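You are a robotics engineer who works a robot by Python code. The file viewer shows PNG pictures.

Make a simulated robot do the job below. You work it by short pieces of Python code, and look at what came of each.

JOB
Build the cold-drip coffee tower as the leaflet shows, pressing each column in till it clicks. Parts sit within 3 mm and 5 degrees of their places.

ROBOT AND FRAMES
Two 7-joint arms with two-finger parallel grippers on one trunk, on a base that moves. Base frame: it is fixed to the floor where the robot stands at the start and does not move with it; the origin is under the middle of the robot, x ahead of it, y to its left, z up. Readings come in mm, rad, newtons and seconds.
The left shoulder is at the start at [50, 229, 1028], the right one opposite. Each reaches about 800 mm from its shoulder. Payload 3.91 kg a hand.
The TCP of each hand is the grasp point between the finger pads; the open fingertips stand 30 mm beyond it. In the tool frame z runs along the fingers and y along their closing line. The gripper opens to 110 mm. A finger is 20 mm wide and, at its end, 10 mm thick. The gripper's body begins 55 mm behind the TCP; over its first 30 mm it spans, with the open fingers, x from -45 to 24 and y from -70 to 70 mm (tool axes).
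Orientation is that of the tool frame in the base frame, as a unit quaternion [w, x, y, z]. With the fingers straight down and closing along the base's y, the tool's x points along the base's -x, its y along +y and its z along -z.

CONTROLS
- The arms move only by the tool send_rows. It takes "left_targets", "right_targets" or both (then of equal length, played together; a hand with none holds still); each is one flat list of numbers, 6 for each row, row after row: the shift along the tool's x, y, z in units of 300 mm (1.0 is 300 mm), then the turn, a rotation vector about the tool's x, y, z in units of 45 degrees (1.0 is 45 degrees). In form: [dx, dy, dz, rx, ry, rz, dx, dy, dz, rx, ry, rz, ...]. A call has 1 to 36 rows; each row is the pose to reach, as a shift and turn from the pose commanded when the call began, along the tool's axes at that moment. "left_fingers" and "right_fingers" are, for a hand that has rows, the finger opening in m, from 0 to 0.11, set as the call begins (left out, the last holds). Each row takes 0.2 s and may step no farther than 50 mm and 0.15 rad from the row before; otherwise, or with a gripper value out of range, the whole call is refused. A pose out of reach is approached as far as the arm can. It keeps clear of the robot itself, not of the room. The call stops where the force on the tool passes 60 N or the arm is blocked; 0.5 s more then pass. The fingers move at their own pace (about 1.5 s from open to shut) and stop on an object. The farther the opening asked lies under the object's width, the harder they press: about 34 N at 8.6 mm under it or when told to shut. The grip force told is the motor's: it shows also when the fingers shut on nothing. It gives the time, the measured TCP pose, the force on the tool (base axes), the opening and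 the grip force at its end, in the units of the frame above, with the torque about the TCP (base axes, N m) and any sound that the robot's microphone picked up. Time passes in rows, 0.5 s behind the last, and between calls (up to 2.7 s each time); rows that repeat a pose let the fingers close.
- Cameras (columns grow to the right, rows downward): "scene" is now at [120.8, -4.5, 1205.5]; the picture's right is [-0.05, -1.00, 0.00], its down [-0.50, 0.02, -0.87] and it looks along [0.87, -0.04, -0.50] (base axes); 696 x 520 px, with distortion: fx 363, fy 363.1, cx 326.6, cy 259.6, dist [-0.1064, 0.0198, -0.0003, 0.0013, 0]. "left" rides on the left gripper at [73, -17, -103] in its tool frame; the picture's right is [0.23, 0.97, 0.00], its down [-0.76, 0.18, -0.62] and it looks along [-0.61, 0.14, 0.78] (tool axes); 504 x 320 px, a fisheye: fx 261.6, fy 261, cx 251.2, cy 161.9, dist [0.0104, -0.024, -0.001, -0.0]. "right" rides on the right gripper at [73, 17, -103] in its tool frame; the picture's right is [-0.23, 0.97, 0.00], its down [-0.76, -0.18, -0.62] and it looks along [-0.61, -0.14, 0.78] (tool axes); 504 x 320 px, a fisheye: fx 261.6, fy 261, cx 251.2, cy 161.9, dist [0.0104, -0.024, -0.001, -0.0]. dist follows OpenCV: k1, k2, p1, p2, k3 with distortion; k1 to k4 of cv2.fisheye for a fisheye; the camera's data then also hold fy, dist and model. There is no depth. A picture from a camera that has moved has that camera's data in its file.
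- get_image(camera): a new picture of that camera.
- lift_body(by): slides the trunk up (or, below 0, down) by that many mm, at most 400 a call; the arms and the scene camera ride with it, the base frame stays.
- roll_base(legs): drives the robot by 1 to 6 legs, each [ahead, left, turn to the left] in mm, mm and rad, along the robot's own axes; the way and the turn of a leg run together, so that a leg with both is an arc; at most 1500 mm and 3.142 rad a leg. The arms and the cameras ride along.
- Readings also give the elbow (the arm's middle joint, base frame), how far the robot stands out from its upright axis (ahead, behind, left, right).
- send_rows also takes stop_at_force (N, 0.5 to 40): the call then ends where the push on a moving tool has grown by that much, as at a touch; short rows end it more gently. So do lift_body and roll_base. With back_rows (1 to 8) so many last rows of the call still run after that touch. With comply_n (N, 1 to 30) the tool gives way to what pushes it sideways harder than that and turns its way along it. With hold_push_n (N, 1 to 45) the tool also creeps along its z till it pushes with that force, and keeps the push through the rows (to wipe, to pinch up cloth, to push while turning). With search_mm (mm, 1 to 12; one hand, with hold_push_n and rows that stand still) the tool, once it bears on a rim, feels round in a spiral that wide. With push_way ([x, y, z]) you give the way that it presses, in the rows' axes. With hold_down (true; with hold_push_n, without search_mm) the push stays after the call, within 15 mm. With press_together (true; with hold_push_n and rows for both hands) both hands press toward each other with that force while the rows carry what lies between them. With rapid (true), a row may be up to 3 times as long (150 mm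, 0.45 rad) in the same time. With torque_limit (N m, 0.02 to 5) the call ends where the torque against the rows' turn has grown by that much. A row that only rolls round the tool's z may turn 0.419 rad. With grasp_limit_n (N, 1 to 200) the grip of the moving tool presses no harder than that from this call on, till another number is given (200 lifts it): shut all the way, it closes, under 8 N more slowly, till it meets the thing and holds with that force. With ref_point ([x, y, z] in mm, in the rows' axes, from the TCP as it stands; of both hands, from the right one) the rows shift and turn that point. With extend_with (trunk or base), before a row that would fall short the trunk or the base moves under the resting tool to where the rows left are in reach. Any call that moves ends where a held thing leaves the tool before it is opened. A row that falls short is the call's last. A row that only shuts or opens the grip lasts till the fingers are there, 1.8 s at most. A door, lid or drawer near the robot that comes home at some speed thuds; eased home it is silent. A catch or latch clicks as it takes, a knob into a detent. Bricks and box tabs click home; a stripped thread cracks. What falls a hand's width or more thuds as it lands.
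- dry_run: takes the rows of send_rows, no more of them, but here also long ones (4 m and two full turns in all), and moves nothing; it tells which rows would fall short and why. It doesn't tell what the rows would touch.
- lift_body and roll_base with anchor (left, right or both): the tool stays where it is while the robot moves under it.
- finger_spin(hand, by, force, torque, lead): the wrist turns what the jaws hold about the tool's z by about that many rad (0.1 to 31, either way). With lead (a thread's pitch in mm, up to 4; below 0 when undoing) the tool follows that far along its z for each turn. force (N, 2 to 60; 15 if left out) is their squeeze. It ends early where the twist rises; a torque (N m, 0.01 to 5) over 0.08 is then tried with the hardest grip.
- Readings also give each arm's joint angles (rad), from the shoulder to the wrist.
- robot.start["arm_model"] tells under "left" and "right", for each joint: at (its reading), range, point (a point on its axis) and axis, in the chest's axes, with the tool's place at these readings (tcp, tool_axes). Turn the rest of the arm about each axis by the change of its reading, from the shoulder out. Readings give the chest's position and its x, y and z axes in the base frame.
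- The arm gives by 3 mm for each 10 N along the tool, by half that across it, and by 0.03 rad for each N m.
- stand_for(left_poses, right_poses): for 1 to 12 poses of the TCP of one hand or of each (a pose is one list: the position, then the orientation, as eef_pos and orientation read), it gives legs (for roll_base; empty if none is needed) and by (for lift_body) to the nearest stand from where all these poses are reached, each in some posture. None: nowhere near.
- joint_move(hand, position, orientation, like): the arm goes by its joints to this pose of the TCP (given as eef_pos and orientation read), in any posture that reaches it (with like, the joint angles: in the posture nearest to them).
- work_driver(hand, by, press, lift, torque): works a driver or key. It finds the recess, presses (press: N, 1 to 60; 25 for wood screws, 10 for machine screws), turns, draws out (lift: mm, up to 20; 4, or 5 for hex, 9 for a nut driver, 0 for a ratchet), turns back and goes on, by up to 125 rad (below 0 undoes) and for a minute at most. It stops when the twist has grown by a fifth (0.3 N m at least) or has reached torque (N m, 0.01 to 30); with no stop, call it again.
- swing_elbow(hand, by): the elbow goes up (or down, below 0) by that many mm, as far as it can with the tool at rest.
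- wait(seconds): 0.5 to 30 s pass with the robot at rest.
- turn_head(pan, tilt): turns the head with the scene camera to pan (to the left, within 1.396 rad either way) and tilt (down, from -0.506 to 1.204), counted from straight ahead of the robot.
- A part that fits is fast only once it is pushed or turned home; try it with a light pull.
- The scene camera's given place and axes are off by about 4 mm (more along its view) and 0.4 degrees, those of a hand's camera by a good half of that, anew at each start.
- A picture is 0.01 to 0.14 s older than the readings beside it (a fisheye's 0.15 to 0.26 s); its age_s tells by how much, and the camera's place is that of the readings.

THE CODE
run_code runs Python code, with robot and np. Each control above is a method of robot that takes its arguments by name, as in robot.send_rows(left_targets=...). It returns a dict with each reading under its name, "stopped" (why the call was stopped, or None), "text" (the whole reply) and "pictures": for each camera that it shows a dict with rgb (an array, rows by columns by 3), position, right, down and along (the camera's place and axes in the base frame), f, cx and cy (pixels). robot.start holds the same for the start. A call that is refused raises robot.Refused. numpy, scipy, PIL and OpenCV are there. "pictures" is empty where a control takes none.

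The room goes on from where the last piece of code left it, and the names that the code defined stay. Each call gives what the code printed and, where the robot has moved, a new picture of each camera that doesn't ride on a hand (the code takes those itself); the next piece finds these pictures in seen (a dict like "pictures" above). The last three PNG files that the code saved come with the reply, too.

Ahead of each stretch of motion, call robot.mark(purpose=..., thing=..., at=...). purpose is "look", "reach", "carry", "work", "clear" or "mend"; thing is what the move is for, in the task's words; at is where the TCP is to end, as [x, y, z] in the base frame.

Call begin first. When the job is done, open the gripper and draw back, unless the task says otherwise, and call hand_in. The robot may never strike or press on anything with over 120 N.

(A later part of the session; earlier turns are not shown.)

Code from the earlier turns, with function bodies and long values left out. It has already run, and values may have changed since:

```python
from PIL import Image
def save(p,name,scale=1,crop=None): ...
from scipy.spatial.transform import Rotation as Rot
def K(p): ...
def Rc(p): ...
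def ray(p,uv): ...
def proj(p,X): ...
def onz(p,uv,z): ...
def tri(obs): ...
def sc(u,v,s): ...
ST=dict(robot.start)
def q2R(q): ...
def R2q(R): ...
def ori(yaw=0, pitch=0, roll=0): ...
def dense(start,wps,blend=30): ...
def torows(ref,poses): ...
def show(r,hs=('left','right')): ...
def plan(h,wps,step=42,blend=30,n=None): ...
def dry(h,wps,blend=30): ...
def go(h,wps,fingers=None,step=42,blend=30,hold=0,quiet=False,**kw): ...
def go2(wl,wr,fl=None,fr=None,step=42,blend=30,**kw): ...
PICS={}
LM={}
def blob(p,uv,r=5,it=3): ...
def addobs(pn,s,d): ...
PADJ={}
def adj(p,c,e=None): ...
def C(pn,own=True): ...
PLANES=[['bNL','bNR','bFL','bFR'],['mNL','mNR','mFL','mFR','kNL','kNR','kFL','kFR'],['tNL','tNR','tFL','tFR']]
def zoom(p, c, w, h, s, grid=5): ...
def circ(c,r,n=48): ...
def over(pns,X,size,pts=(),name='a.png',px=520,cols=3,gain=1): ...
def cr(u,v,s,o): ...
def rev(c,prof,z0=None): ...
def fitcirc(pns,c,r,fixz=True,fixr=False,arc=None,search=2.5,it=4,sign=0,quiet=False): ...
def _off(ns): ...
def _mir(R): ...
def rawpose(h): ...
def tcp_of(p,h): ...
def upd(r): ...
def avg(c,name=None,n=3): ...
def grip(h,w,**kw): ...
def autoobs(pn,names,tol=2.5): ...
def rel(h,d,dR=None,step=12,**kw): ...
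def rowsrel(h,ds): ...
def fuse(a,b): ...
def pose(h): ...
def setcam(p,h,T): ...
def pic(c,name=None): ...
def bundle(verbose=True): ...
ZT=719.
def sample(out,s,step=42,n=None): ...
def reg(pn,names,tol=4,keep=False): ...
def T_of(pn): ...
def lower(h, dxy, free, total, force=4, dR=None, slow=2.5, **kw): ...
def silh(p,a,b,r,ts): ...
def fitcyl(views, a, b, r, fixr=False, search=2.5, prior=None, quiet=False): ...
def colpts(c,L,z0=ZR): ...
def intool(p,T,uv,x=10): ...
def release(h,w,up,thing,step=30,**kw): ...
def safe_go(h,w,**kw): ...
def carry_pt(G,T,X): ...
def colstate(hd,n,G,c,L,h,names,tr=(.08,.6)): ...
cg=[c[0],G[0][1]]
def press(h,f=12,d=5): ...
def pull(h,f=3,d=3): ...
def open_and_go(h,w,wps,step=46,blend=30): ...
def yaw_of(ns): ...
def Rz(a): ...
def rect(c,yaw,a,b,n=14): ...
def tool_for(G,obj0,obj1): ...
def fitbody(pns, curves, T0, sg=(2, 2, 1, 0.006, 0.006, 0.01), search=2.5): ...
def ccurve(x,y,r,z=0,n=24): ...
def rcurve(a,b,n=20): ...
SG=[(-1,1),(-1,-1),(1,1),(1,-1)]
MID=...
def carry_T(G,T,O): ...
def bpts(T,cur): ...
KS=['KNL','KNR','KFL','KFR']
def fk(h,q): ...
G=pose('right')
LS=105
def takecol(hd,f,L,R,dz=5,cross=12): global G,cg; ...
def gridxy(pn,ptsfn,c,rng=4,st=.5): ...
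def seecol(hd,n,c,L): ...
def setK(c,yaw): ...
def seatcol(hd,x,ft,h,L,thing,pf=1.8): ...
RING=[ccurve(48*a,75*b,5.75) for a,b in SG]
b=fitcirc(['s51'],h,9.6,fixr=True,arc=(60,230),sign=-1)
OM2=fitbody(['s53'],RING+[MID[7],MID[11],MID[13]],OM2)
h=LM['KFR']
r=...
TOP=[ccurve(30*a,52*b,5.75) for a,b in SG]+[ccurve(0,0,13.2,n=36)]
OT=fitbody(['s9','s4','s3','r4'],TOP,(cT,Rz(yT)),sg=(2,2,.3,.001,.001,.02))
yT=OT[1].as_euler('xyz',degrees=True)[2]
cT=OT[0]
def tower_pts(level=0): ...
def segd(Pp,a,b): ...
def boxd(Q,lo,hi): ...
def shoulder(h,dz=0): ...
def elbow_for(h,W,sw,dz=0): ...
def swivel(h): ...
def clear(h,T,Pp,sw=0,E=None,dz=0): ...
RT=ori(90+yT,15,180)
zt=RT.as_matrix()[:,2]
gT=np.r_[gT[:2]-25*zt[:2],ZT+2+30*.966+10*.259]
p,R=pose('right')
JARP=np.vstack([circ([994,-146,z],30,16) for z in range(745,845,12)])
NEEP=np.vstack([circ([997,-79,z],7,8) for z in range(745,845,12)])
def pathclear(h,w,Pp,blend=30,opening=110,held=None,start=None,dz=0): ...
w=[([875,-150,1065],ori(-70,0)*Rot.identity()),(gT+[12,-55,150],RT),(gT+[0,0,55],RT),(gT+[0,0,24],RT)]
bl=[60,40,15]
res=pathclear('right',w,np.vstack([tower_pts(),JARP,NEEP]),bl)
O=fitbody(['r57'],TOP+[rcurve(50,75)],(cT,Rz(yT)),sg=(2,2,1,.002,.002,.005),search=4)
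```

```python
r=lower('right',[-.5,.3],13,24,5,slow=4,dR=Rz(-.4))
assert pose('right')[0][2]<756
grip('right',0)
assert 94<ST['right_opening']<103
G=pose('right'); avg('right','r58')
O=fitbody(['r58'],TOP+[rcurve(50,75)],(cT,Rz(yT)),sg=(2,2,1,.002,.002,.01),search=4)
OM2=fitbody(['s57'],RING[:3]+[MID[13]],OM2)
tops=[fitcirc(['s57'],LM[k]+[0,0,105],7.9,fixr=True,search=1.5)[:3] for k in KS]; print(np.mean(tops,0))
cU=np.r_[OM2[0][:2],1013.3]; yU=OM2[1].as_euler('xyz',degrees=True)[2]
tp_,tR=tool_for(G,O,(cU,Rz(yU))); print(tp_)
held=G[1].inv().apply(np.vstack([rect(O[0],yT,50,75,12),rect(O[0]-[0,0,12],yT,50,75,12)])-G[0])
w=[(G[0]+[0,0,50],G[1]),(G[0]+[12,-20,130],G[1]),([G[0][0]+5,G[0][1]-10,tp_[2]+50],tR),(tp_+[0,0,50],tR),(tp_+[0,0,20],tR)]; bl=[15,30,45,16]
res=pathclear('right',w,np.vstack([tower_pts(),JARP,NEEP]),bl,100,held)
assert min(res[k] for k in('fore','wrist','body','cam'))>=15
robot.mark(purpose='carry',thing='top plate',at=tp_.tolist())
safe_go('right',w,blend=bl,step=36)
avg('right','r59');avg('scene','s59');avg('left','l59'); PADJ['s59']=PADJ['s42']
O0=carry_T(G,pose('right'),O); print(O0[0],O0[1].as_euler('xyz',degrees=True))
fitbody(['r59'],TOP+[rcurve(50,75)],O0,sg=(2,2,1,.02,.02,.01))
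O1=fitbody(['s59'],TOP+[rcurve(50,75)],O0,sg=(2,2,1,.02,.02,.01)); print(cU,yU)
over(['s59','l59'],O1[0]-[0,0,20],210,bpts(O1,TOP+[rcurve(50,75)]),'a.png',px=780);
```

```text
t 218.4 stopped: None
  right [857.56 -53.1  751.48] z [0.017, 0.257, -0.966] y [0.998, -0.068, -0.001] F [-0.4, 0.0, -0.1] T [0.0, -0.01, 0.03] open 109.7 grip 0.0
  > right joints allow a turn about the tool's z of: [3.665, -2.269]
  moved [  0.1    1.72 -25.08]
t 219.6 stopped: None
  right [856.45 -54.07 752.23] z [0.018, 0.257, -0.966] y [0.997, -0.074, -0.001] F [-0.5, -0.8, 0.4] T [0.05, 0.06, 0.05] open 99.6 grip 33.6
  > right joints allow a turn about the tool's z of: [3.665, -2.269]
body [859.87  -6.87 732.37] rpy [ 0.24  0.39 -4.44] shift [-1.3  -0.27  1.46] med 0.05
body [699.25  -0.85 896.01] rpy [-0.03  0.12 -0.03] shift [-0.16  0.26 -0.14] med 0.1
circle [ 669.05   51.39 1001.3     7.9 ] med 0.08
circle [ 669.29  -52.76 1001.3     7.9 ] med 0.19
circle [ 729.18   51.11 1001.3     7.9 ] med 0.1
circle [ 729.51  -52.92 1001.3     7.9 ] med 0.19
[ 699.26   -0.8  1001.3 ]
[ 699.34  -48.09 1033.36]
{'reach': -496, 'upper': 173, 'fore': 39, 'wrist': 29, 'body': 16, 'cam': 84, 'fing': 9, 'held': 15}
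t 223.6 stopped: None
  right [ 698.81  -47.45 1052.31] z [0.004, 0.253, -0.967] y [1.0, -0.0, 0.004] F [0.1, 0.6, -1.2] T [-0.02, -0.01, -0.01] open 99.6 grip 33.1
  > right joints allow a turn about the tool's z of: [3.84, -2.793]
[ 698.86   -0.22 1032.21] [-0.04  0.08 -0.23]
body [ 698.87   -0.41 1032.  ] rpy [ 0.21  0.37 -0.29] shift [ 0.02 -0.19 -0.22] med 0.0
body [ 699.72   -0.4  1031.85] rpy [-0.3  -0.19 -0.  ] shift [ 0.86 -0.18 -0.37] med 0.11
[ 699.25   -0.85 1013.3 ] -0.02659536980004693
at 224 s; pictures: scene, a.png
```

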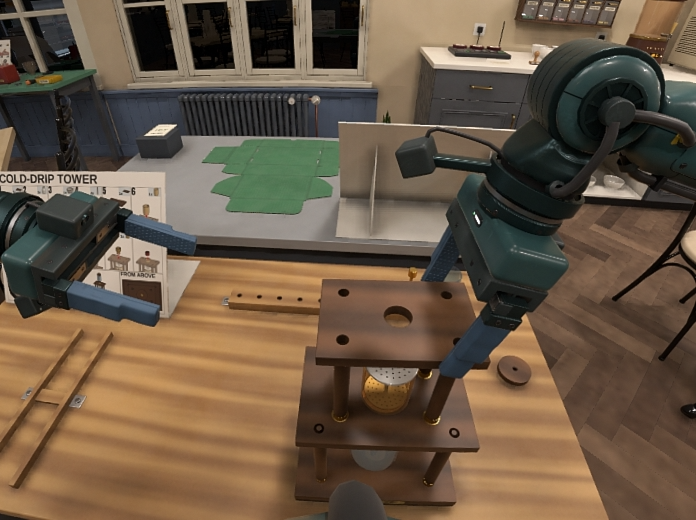

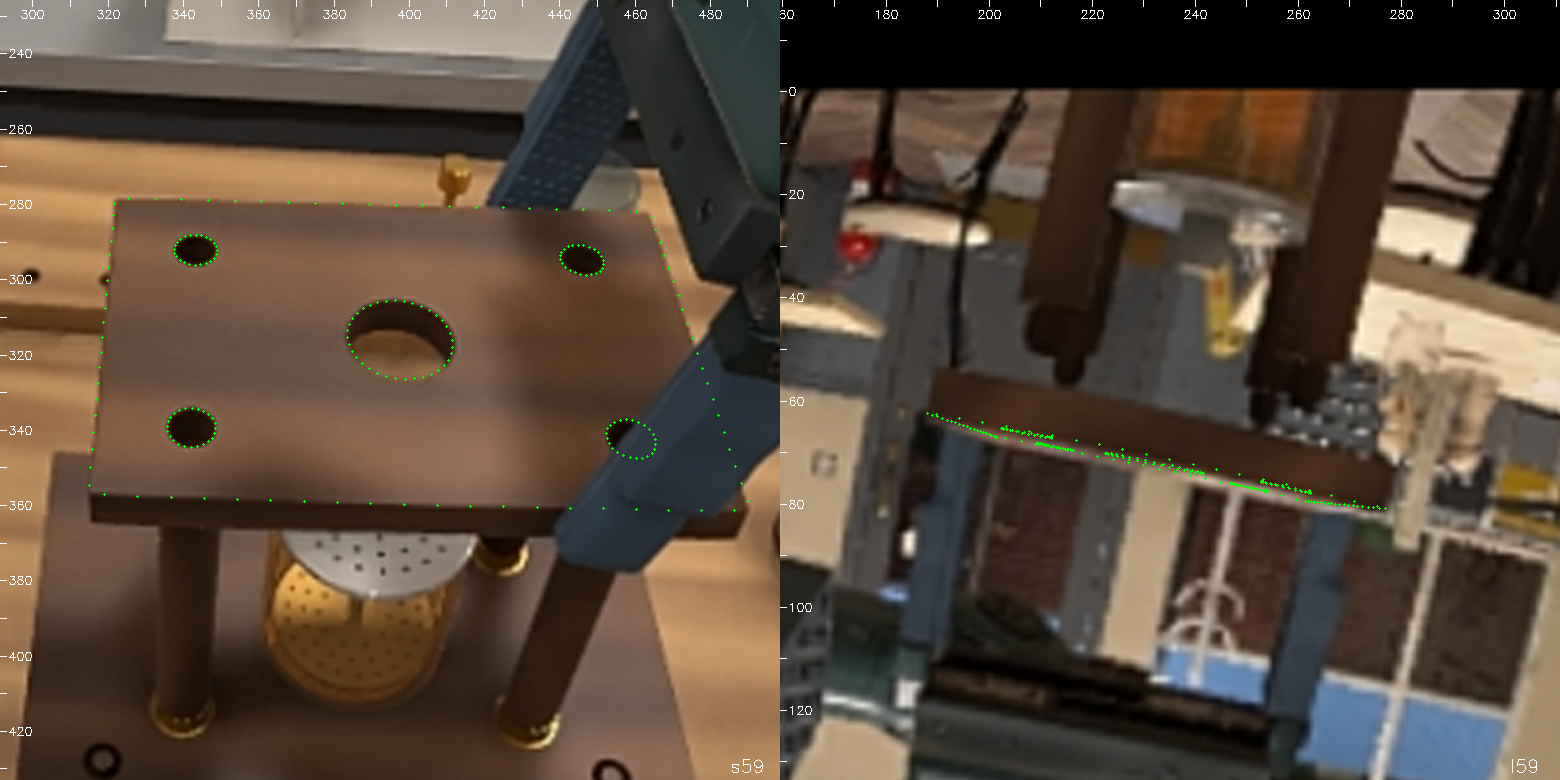

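```python
r=lower('right',[-.3,-.45],6,23,5)
avg('right','r60');avg('scene','s60');avg('left','l60'); PADJ['s60']=PADJ['s42']
O0=carry_T(G,pose('right'),O)
O1=fitbody(['s60'],TOP+[rcurve(50,75)],O0,sg=(2,2,1,.02,.02,.01)); print(cU,yU)
over(['s60','l60'],O1[0]-[0,0,20],210,[],'a.png',px=780);
```

```text
t 226.1 stopped: stopped in row 9 (right hand): the force on the tool changed by as much as was asked; the commanded pose now lies on the row's line, as far along as the tool got
  right [ 699.87  -49.15 1034.18] z [0.003, 0.257, -0.966] y [1.0, -0.001, 0.003] F [1.0, 0.7, 0.1] T [-0.06, 0.05, -0.01] open 99.6 grip 33.2
  > right joints allow a turn about the tool's z of: [3.84, -2.793]
  > stopped in row 9 (right hand): the force on the tool changed by as much as was asked; the commanded pose now lies on the row's line, as far along as the tool got
  moved [  1.06  -1.7  -18.12]
body [ 699.73   -1.9  1013.23] rpy [0.08 0.02 0.03] shift [-0.22 -0.07 -1.07] med 0.1
[ 699.25   -0.85 1013.3 ] -0.02659536980004693
at 226 s; pictures: scene, a.png
```

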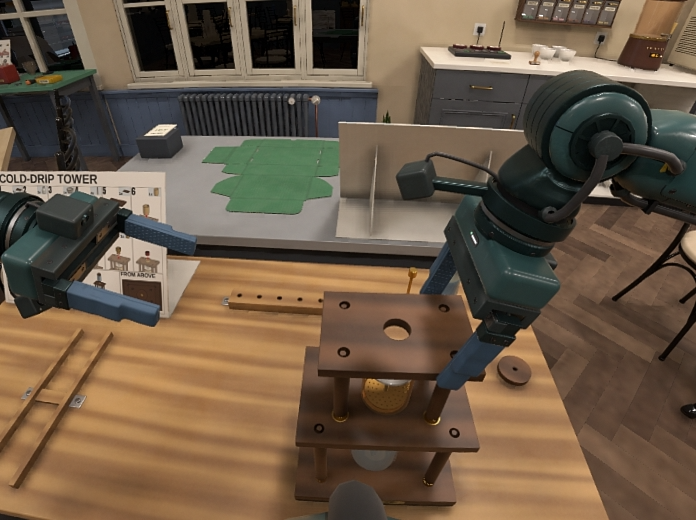

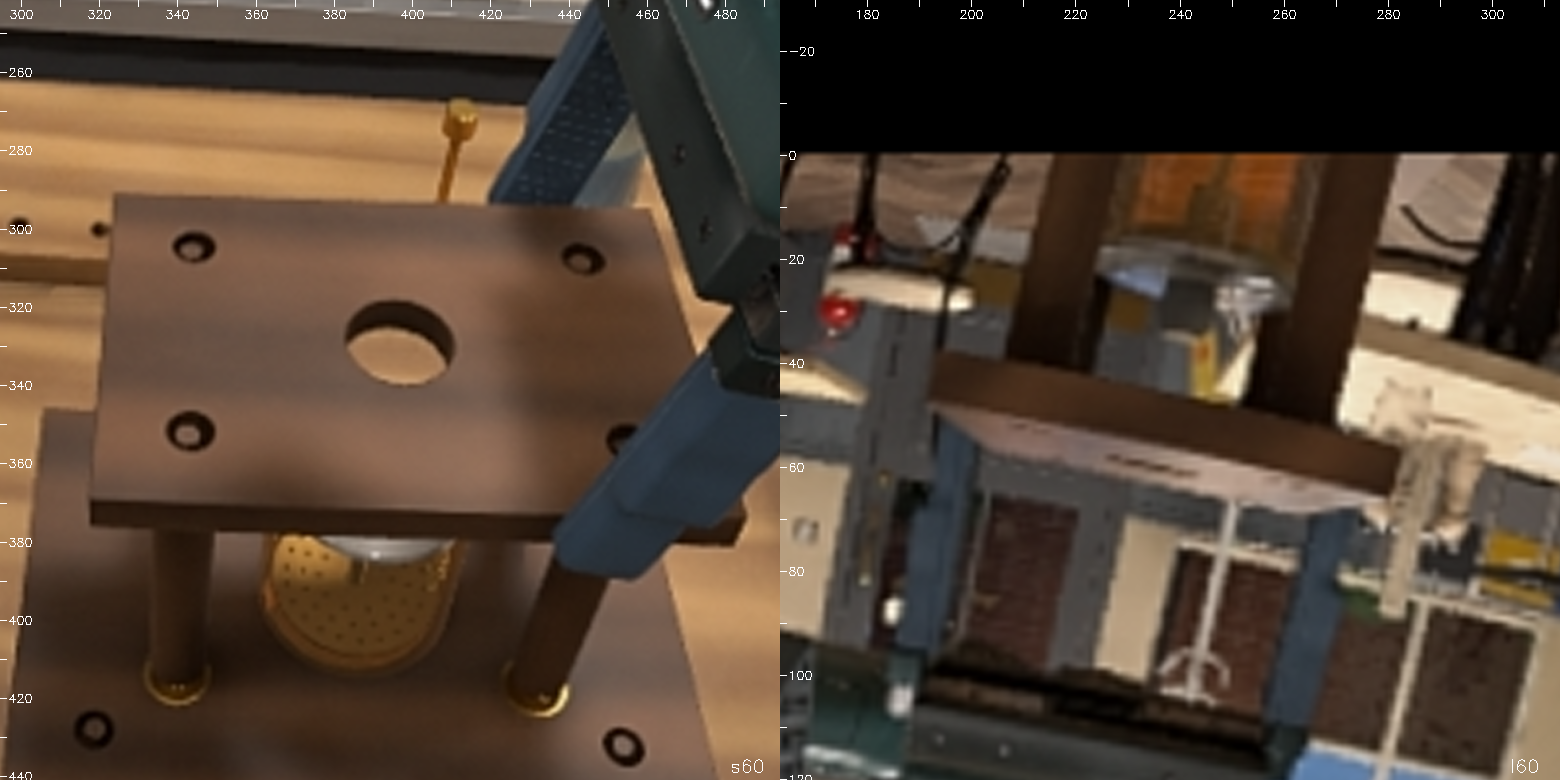

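```python
va=fitcirc(['s0','s4','s9','s42','s1'],[1026,-291,757],18.5,fixz=False,search=1.5)
r0_=tri([(C('s9'),(508,244)),(C('s42'),(493,282.5)),(C('s4'),(586,296.5)),(C('s0'),(409,229.5))]); print(r0_)
re=fitcirc(['s4','s9','s42'],onz(C('s9'),(508,244),739),14.5,fixz=False,search=1.5)
over(['s9','s4','s42'],[1050,-290,740],110,rev(va,[(12.5,0),(va[3],20),(va[3],va[2]-ZT)])+rev(re,[(re[3],0),(re[3],re[2]-ZT)]),'a.png',px=600)
ja=fitcirc(['s0','s4','s9','s3','s42'],[994,-146,835],29.5,fixz=False,search=2)
over(['s9','s42','r49','r53','l12','l42'],[995,-120,795],170,rev(ja,[(10,22),(ja[3],36),(ja[3],ja[2]-ZT)])+rev([996.4,-78.5],[(2.5,22),(7,105),(7,117)]),'b.png',px=600);
```

```text
circle [1020.15 -287.97  761.47   15.42] med 0.29
(array([1079.29, -293.76,  745.5 ]), [2.64790725119893, 2.9179381662748587, 0.6858214925865816, 1.924306159683782])
circle [1090.43 -301.42  740.01   11.68] med 0.1
circle [ 998.66 -149.1   831.54   29.11] med 0.31
at 226 s; pictures: a.png, b.png
```

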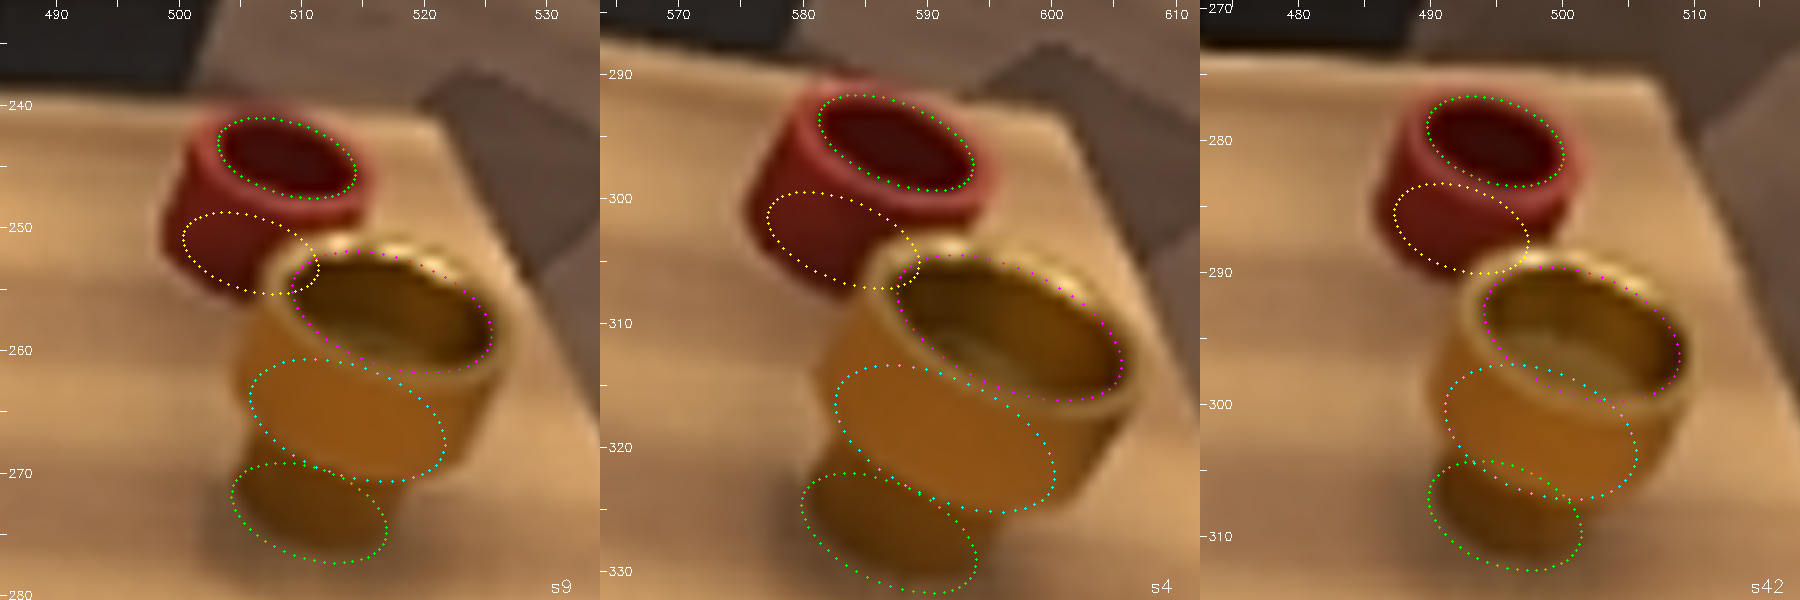

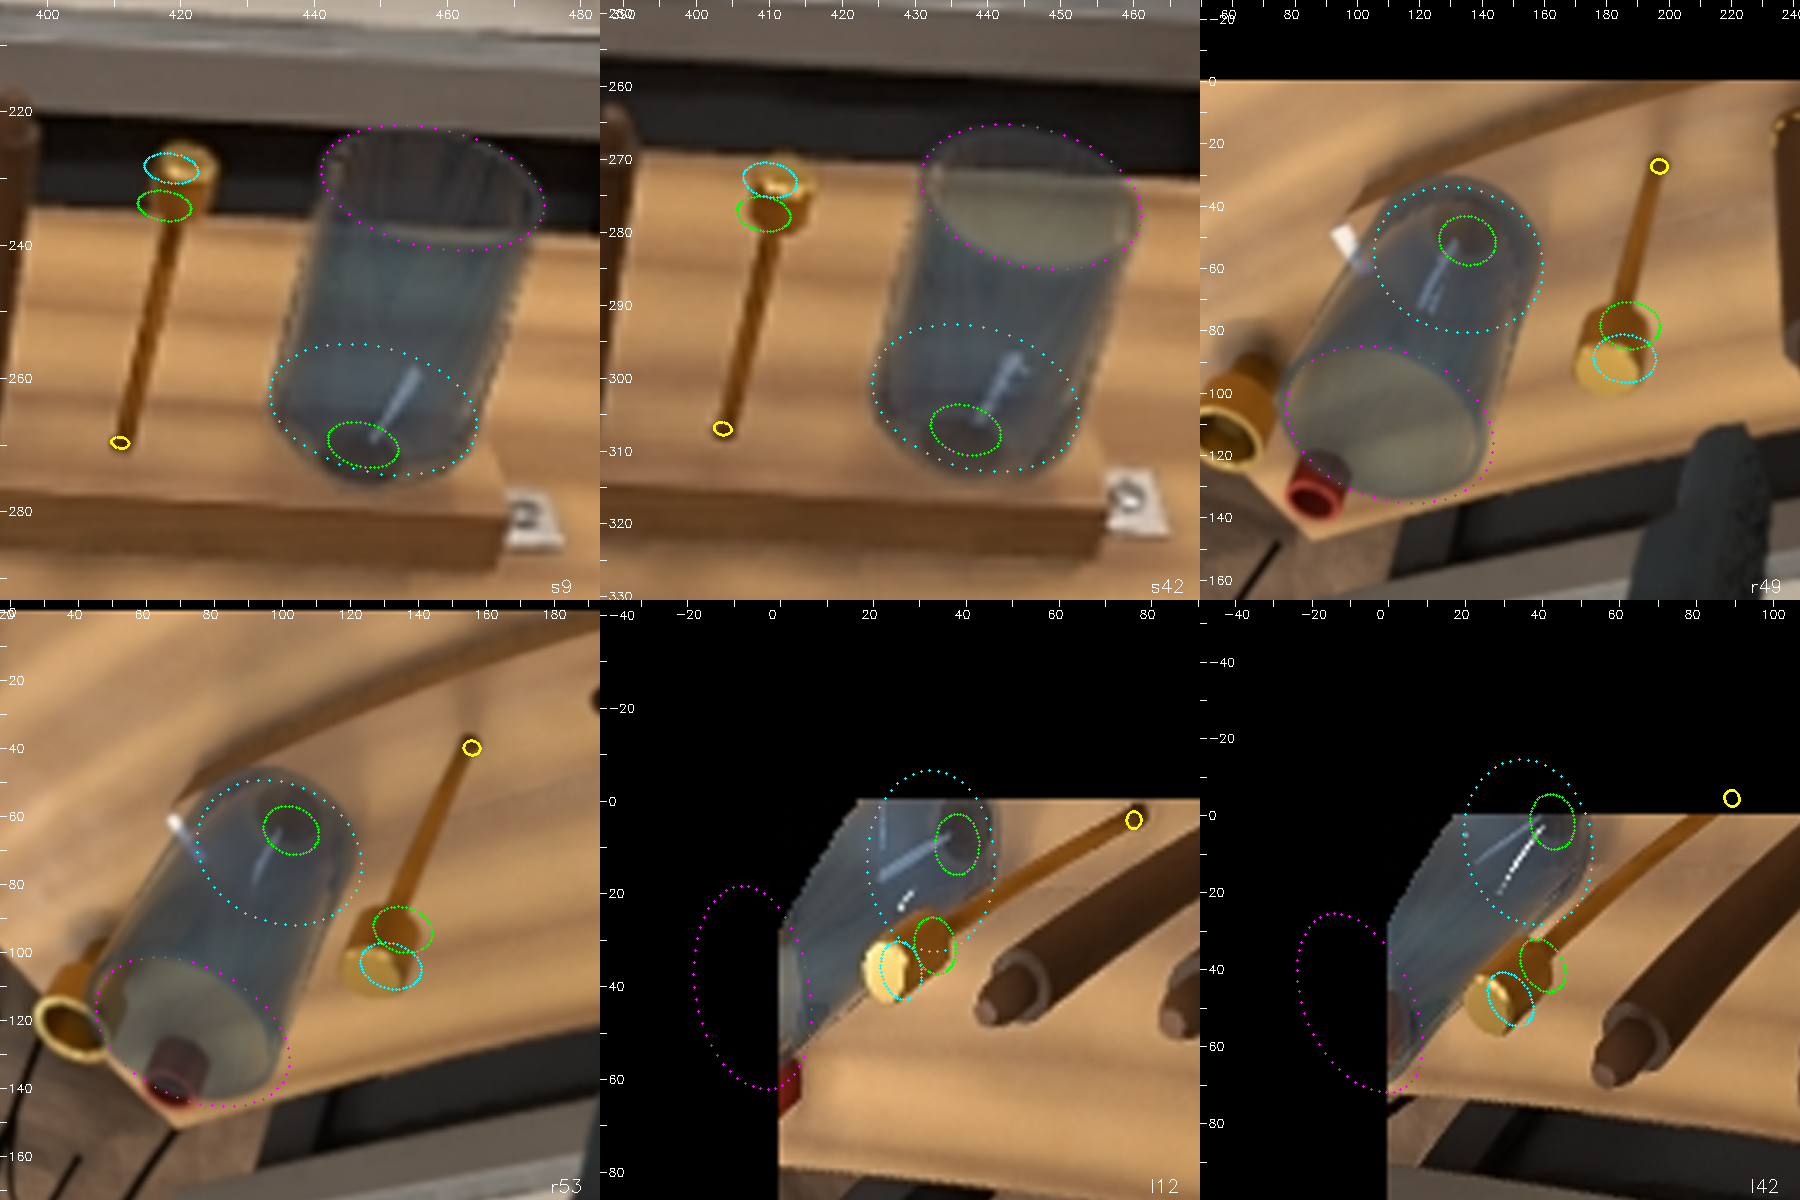

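```python
RV=ori(-10,25,180); zt=RV.as_matrix()[:,2]
gV=np.r_[va[:2]-24.7*zt[:2],774.4]
release('right',110,42,'top plate')
w=[([900,-265,1040],ori(25,22,180)),(gV+[0,0,90],RV),(gV+[0,0,32],RV)]; bl=[70,30]
res=pathclear('right',w,np.vstack([tower_pts(1),JARP,NEEP]),bl)
assert min(v for k,v in res.items() if k!='reach')>=20
RV2=ori(60,25,180); z2=RV2.as_matrix()[:,2]; pV=np.r_[np.array([699.7,-1.9])-24.7*z2[:2],774.4+1013.3-739]
a=dry('right',w+[(gV,RV),(gV+[-40,20,330],RV),(pV+[0,0,60],RV2),(pV,RV2)])
assert 'every row is in reach' in a['text']
robot.mark(purpose='reach',thing='brass valve',at=gV.tolist())
safe_go('right',w,fingers=58,blend=bl,step=44)
avg('right','r61');avg('scene','s61');avg('left','l61'); PADJ['s61']=PADJ['s42']; print(ST['right_joint angles'])
OU=fitbody(['s61'],TOP+[rcurve(50,75)],O1)
over(['r61'],[1045,-290,745],160,rev(va,[(12.5,0),(19,20),(19,va[2]-ZT)])+rev(re,[(14.7,0),(14.7,re[2]-ZT)]),'a.png',px=1000);
```

```text
t 227.7 stopped: None
  right [ 700.27  -47.92 1075.93] z [0.002, 0.257, -0.966] y [1.0, -0.002, 0.002] F [0.9, 0.3, 0.3] T [-0.01, -0.01, 0.0] open 109.9 grip 0.0
  > right joints allow a turn about the tool's z of: [3.316, -2.793]
{'reach': -558, 'upper': 176, 'fore': 127, 'wrist': 69, 'body': 34, 'cam': 114, 'fing': 23}
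36 rows; every row is in reach
t 231.7 stopped: None
  right [1010.53 -285.96  806.47] z [0.425, -0.068, -0.903] y [-0.167, -0.986, -0.004] F [0.5, 0.1, 0.1] T [-0.01, -0.01, 0.0] open 58.2 grip 0.1
  > right joints allow a turn about the tool's z of: [2.443, -3.665]
[1.288, 0.648, -1.541, 0.976, -1.937, 0.948, 0.618]
body [ 699.98   -1.7  1012.96] rpy [ 0.05  0.09 -0.  ] shift [ 0.24  0.2  -0.27] med 0.19
at 232 s; pictures: scene, a.png
```

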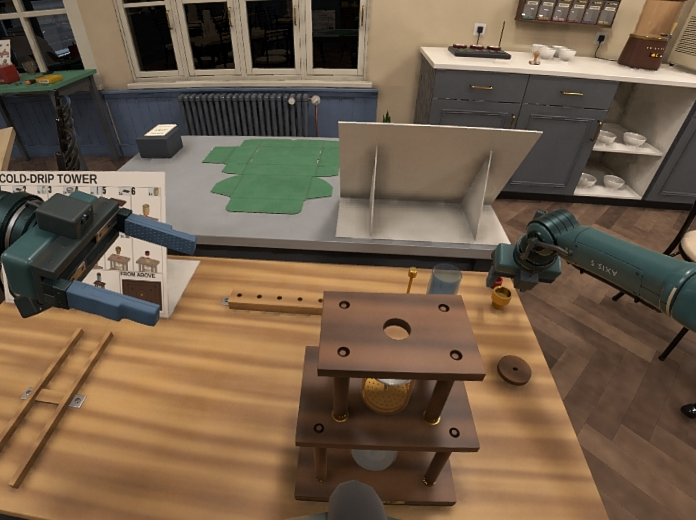

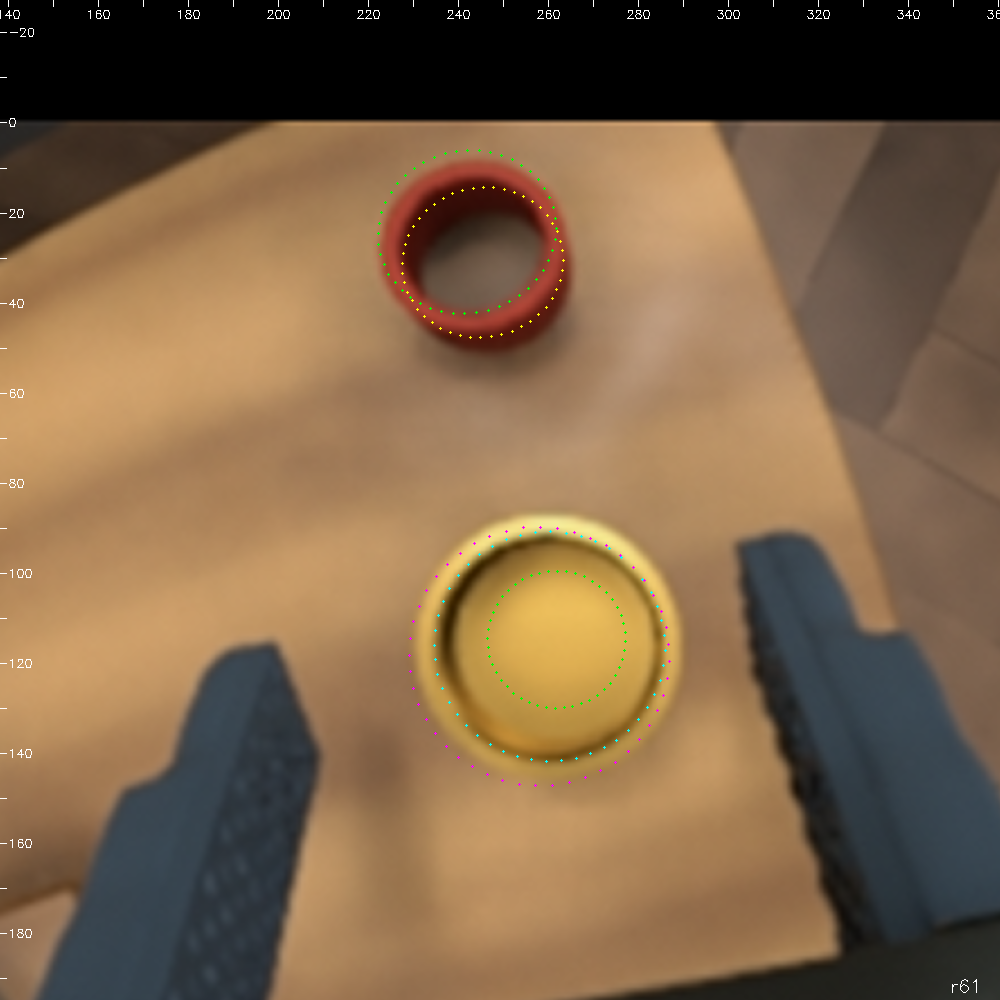

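```python
p=C('r61'); c0=onz(p,(260,117),760); print(c0)
vi=fitcirc(['r61','s9','s42','s4'],c0,16,fixz=False,search=1.2,sign=1)
v1=fitcirc(['r61'],vi[:3],vi[3],search=1.5,sign=1)
c0=onz(p,(243.5,27),740); ri=fitcirc(['r61','s9','s42','s4'],c0,12,fixz=False,search=1.5,sign=1)
ro=fitcirc(['r61'],ri[:3],15.2,search=1.5)
over(['s9','s42','r61'],[1050,-293,745],110,[circ(vi,vi[3],24),circ(vi[:3]-[0,0,16],vi[3],32),circ(vi,19.5,24),circ(vi[:3]-[0,0,21],19.5,24),circ(ri,15.2,24),circ([ri[0],ri[1],ZT],15.2,24),circ([vi[0],vi[1],ZT],12.5,24)],'a.png',px=620);
```

```text
[1020.59 -289.64  760.  ]
circle [1021.92 -289.51  759.98   15.64] med 0.2
circle [1020.65 -289.79  759.98   16.79] med 0.12
circle [1088.97 -300.76  741.02   11.6 ] med 0.13
circle [1087.37 -301.35  741.02   15.24] med 0.11
at 232 s; pictures: a.png
```

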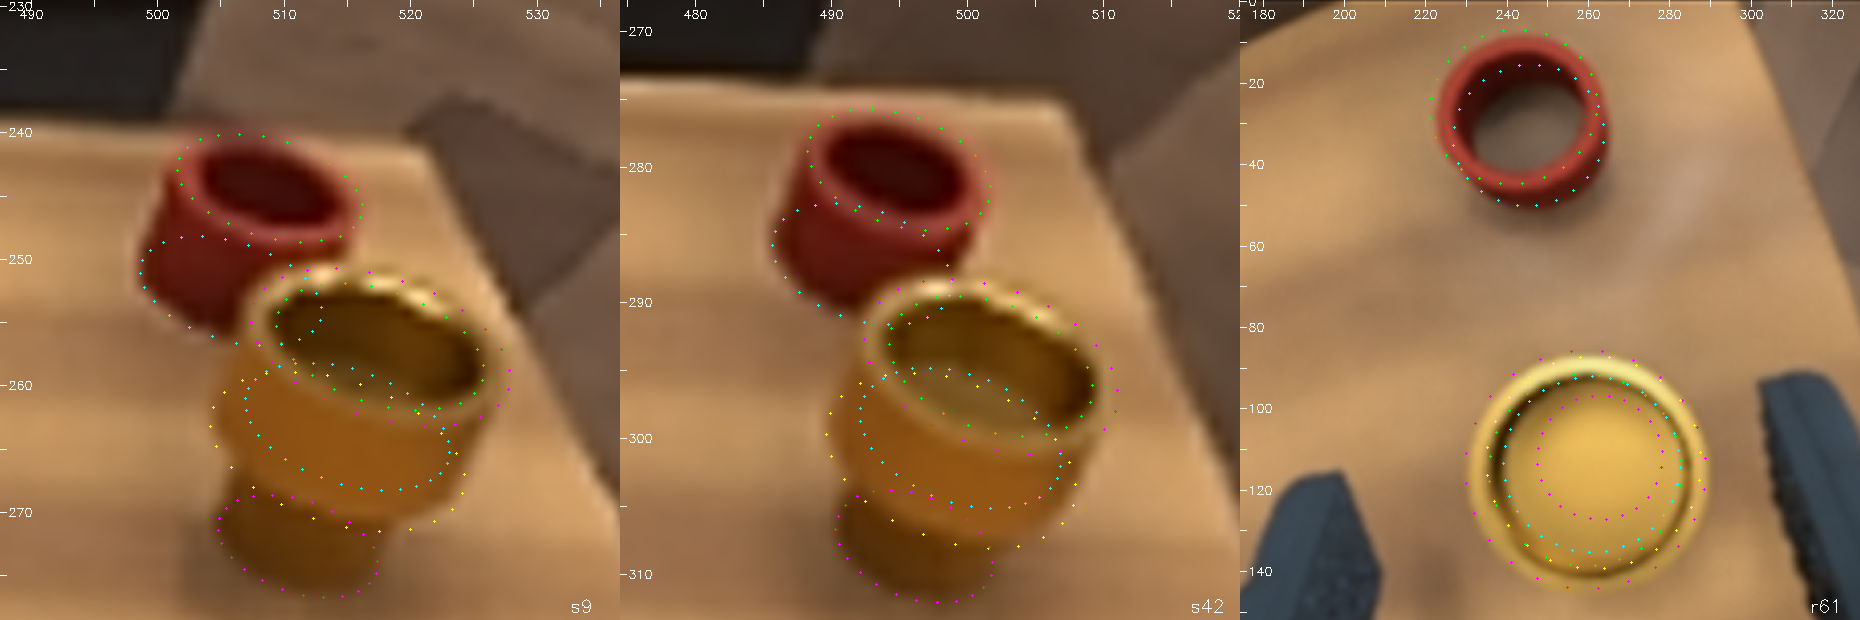

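```python
zt=RV.as_matrix()[:,2]; gV=np.r_[v1[:2]-24.7*zt[:2],774.4]
go('right',[(gV,RV)],step=14)
grip('right',0,grasp_limit_n=22)
assert 34<ST['right_opening']<42
G=pose('right'); avg('right','r62'); v2=fitcirc(['r62'],v1[:3],16.6,search=3,sign=1)
cU=np.array([699.9,-1.75,1013.1])
tp_,tR=tool_for(G,(np.array([v2[0],v2[1],ZT]),Rz(0)),(cU,Rz(70)))
held=G[1].inv().apply(np.vstack(rev(v2,[(12.5,0),(19.5,20)]))-G[0])
w=[(G[0]+[0,0,50],G[1]),([900,-240,tp_[2]+10],Rz(30)*G[1]),(tp_+[0,0,45],tR),(tp_+[0,0,9],tR)]; bl=[22,70,17]
res=pathclear('right',w,np.vstack([tower_pts(1),JARP,NEEP]),bl,40,held)
assert min(v for k,v in res.items() if k!='reach')>=15
robot.mark(purpose='carry',thing='brass valve',at=(tp_-[0,0,20]).tolist())
safe_go('right',w,blend=bl,step=42)
avg('right','r63');avg('scene','s63');avg('left','l63'); PADJ['s63']=PADJ['s42']
T=pose('right'); top=carry_pt(G,T,v2[:3]); bot=carry_pt(G,T,[v2[0],v2[1],ZT]); print(top,bot)
Or=fitbody(['r63'],TOP[:4]+[rcurve(50,75)],(cU,Rz(0)),sg=(1,1,1,.002,.002,.003),search=3)
fitcirc(['r63'],top,v2[3],fixr=True,sign=1); fitcirc(['s63'],top,16.3,fixr=True,sign=1)
over(['r63','s63','l63'],cU+[0,0,25],110,[circ(top,19.5),circ(bot,12.5),circ(cU,13.2)],'a.png',px=620);
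```

```text
t 233.2 stopped: None
  right [1010.94 -286.47  775.21] z [0.416, -0.08, -0.906] y [-0.177, -0.984, 0.006] F [-0.2, -0.9, -0.1] T [-0.01, 0.03, 0.02] open 58.2 grip 0.0
  > right joints allow a turn about the tool's z of: [2.443, -3.491]
t 234.6 stopped: None
  right [1010.9  -286.29  775.2 ] z [0.417, -0.08, -0.906] y [-0.177, -0.984, 0.006] F [0.2, -0.5, -0.2] T [0.03, 0.03, -0.03] open 38.3 grip 20.1
  > right joints allow a turn about the tool's z of: [2.443, -3.491]
circle [1020.62 -287.66  759.98   17.03] med 0.1
{'reach': -567, 'upper': 168, 'fore': 105, 'wrist': 55, 'body': 33, 'cam': 104, 'fing': 38, 'held': 34}
t 238.9 stopped: None
  right [ 697.02  -13.26 1080.39] z [0.21, 0.366, -0.907] y [0.868, -0.497, 0.0] F [-0.6, 0.3, -1.2] T [-0.02, 0.03, 0.01] open 38.3 grip 19.5
  > right joints allow a turn about the tool's z of: [2.443, -3.491]
[ 701.47   -4.57 1065.14] [ 701.22   -4.56 1024.16]
body [ 699.87   -1.37 1010.91] rpy [-0.05 -0.07  0.07] shift [-0.03  0.38 -2.19] med 0.18
circle [ 701.45   -4.45 1065.14   17.03] med 0.02
circle [ 704.34   -4.29 1065.14   16.3 ] med 0.01
at 239 s; pictures: scene, a.png
```

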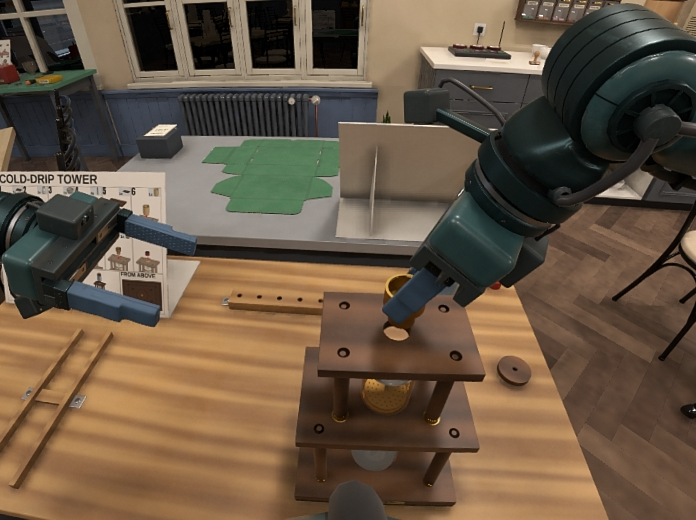

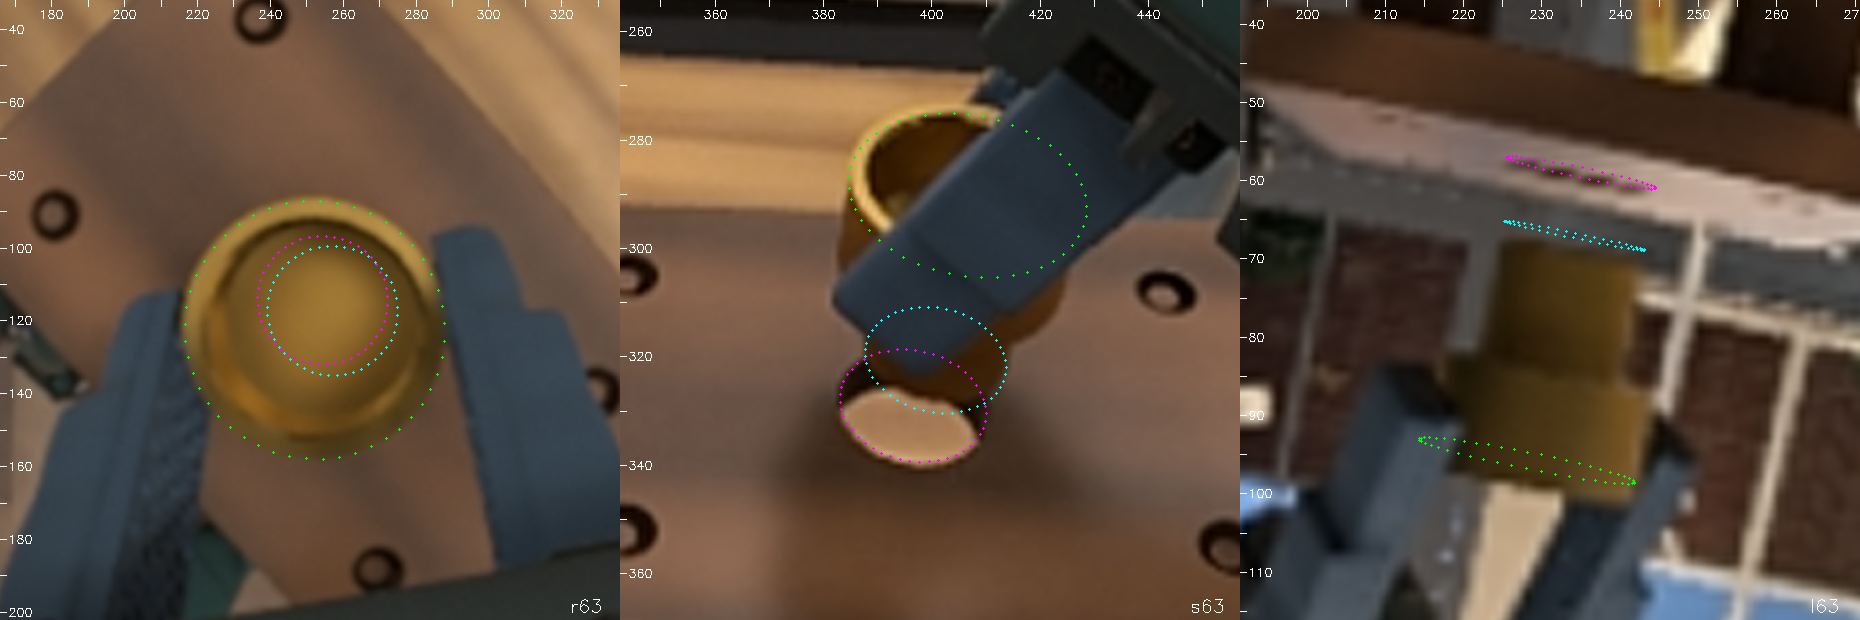

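```python
r=lower('right',[-1.4,2.55],10,38,3,slow=3)
avg('right','r64');avg('scene','s64');avg('left','l64'); PADJ['s64']=PADJ['s42']
T=pose('right'); top=carry_pt(G,T,v2[:3]); bot=carry_pt(G,T,[v2[0],v2[1],ZT]); print(top,bot)
Or=fitbody(['r64'],TOP[:4]+[rcurve(50,75)],(cU,Rz(0)),sg=(1,1,1,.002,.002,.003),search=3)
over(['r64','s64','l64'],cU+[0,0,15],110,[circ(top,19.5),circ(cU,19.5)],'a.png',px=620);
```

```text
t 242.0 stopped: stopped in row 13 (right hand): the force on the tool changed by as much as was asked; the commanded pose now lies on the row's line, as far along as the tool got
  right [ 694.9   -10.48 1047.83] z [0.211, 0.367, -0.906] y [0.867, -0.498, 0.001] F [-0.5, -0.1, 0.0] T [0.0, -0.02, -0.01] open 38.3 grip 19.5
  > right joints allow a turn about the tool's z of: [2.443, -3.491]
  > stopped in row 13 (right hand): the force on the tool changed by as much as was asked; the commanded pose now lies on the row's line, as far along as the tool got
  moved [ -2.12   2.78 -32.56]
[ 699.37   -1.77 1032.59] [699.16  -1.72 991.61]
body [ 698.89   -1.64 1013.28] rpy [-0.06 -0.04  0.17] shift [-1.01  0.11  0.18] med 0.11
at 242 s; pictures: scene, a.png
```

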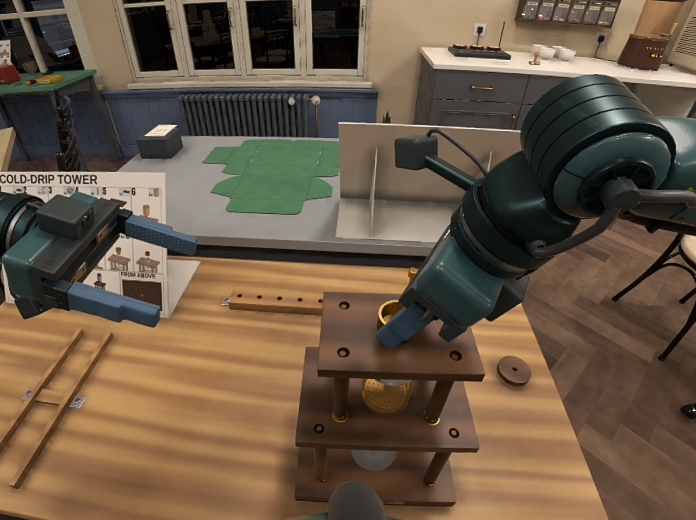

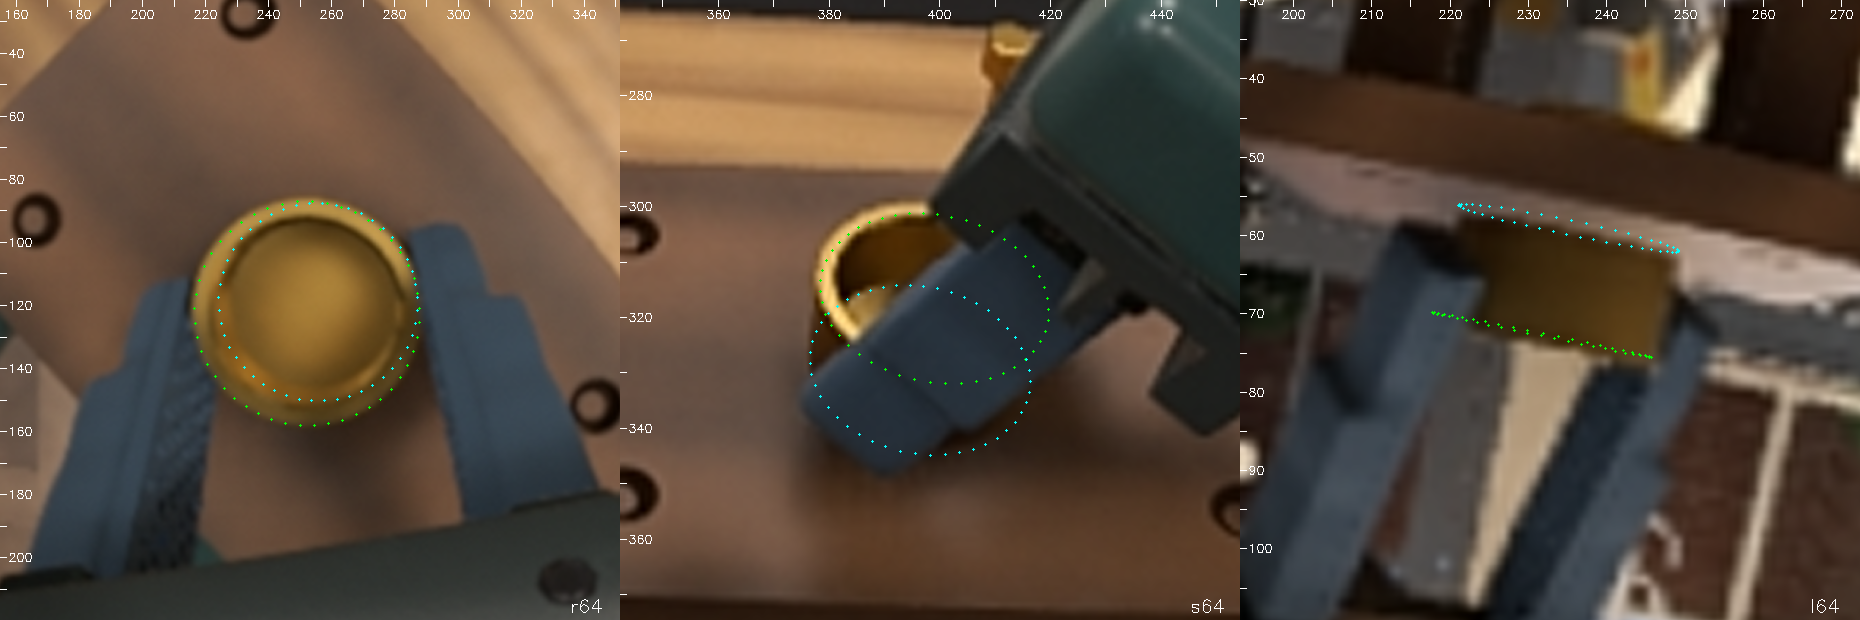

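```python
RE=ori(-10,47,180)
def corner_grip(R,c,zc): return np.array([c[0],c[1],zc])-R.apply([-9,0,29.3])*[1,1,0]-R.apply([-10,0,30])*[0,0,1]
gE=corner_grip(RE,[1088.2,-300.6],732.5); print(gE)
release('right',50,45,'brass valve')
w=[([900,-245,1050],ori(25,36,180)),(gE+[-25,4,100],RE),(gE+[0,0,50],RE),(gE+[0,0,24],RE)]; bl=[70,30,15]
res=pathclear('right',w,np.vstack([tower_pts(2),JARP,NEEP]),bl,50)
assert min(v for k,v in res.items() if k!='reach')>=20
RE2=ori(65,47,180); pE=corner_grip(RE2,cU,1033)
a=dry('right',w+[(gE,RE),(gE+[-100,20,330],RE),(pE+[0,0,60],RE2),(pE,RE2)])
assert 'every row is in reach' in a['text']
robot.mark(purpose='reach',thing='red seal',at=gE.tolist())
safe_go('right',w,blend=bl,step=44)
avg('right','r65');avg('scene','s65');avg('left','l65'); PADJ['s65']=PADJ['s42']
OU=fitbody(['s65'],TOP[:4]+[rcurve(50,75)],OU)
vt=fitcirc(['s65'],[cU[0],cU[1],1033.5],16.2,search=2,sign=1)
e0=gridxy('r65',lambda p,x,y:np.vstack([circ([x,y,741],15.2),circ([x,y,741],12)]),[1088,-301],4); print(e0)
e1=fitcirc(['r65'],[e0[0],e0[1],741],15.2,search=1.5)
a=over(['r65'],[1088,-301,735],70,[circ(e1,e1[3]),circ([e1[0],e1[1],ZT],12)],None,px=620)
b=over(['s65','l65'],cU+[0,0,15],80,[circ(vt,vt[3]),circ(vt[:3]-[0,0,16],vt[3]),circ(cU,19.5)],None,px=620); Image.fromarray(np.hstack([a,b])).save('a.png')
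```

```text
[1073.14 -297.94  760.27]
t 243.8 stopped: None
  right [ 695.02  -10.12 1092.77] z [0.211, 0.366, -0.906] y [0.867, -0.498, 0.001] F [0.4, 0.0, -0.5] T [0.01, 0.04, -0.01] open 50.5 grip 0.1
  > right joints allow a turn about the tool's z of: [2.443, -3.491]
{'reach': -585, 'upper': 151, 'fore': 82, 'wrist': 50, 'body': 34, 'cam': 113, 'fing': 19}
Traceback (most recent call last):
  File "code86", line 8, in <module>
    assert min(v for k,v in res.items() if k!='reach')>=20
           ^^^^^^^^^^^^^^^^^^^^^^^^^^^^^^^^^^^^^^^^^^^^^^^
AssertionError
at 244 s; pictures: scene
```

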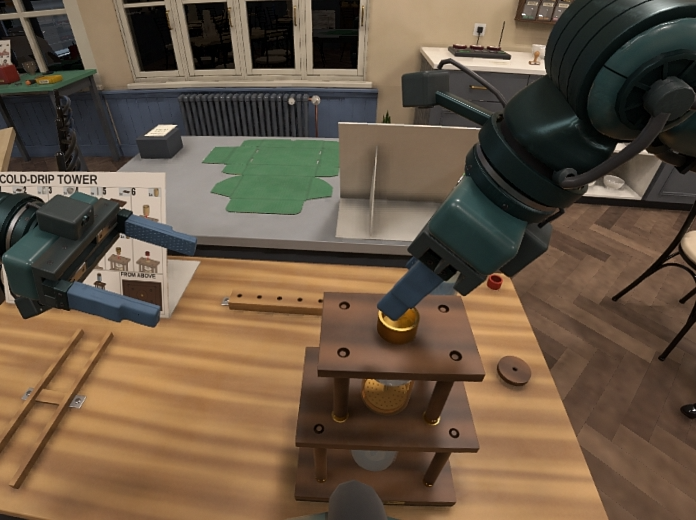

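```python
w[0]=([900,-245,1065],ori(25,36,180))
RE2=ori(65,47,180); pE=corner_grip(RE2,cU,1033)
a=dry('right',w+[(gE,RE),(gE+[-100,20,330],RE),(pE+[0,0,60],RE2),(pE,RE2)])
assert 'every row is in reach' in a['text']
robot.mark(purpose='reach',thing='red seal',at=gE.tolist())
safe_go('right',w,blend=bl,step=44)
avg('right','r65');avg('scene','s65');avg('left','l65'); PADJ['s65']=PADJ['s42']
OU=fitbody(['s65'],TOP[:4]+[rcurve(50,75)],OU)
vt=fitcirc(['s65'],[cU[0],cU[1],1033.5],16.2,search=2,sign=1)
e0=gridxy('r65',lambda p,x,y:np.vstack([circ([x,y,741],15.2),circ([x,y,741],12)]),[1088,-301],4); print(e0)
e1=fitcirc(['r65'],[e0[0],e0[1],741],15.2,search=1.5)
a=over(['r65'],[1088,-301,735],70,[circ(e1,e1[3]),circ([e1[0],e1[1],ZT],12)],None,px=620)
b=over(['s65','l65'],cU+[0,0,15],80,[circ(vt,vt[3]),circ(vt[:3]-[0,0,16],vt[3]),circ(cU,19.5)],None,px=620); Image.fromarray(np.hstack([a,b])).save('a.png')
```

```text
36 rows; every row is in reach
t 247.8 stopped: None
  right [1073.96 -300.01  784.53] z [0.721, -0.128, -0.681] y [-0.173, -0.985, 0.001] F [-0.1, 0.8, -0.7] T [0.05, -0.01, 0.02] open 50.5 grip 0.1
  > right joints allow a turn about the tool's z of: [2.618, -4.189]
body [ 700.36   -1.68 1012.76] rpy [-0.01  0.09  0.01] shift [ 0.38  0.02 -0.2 ] med 0.11
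circle [ 699.74   -1.33 1033.5    16.42] med 0.19
[1088.5 -299. ]
circle [1088.07 -299.17  741.     15.3 ] med 0.19
at 248 s; pictures: scene, a.png
```

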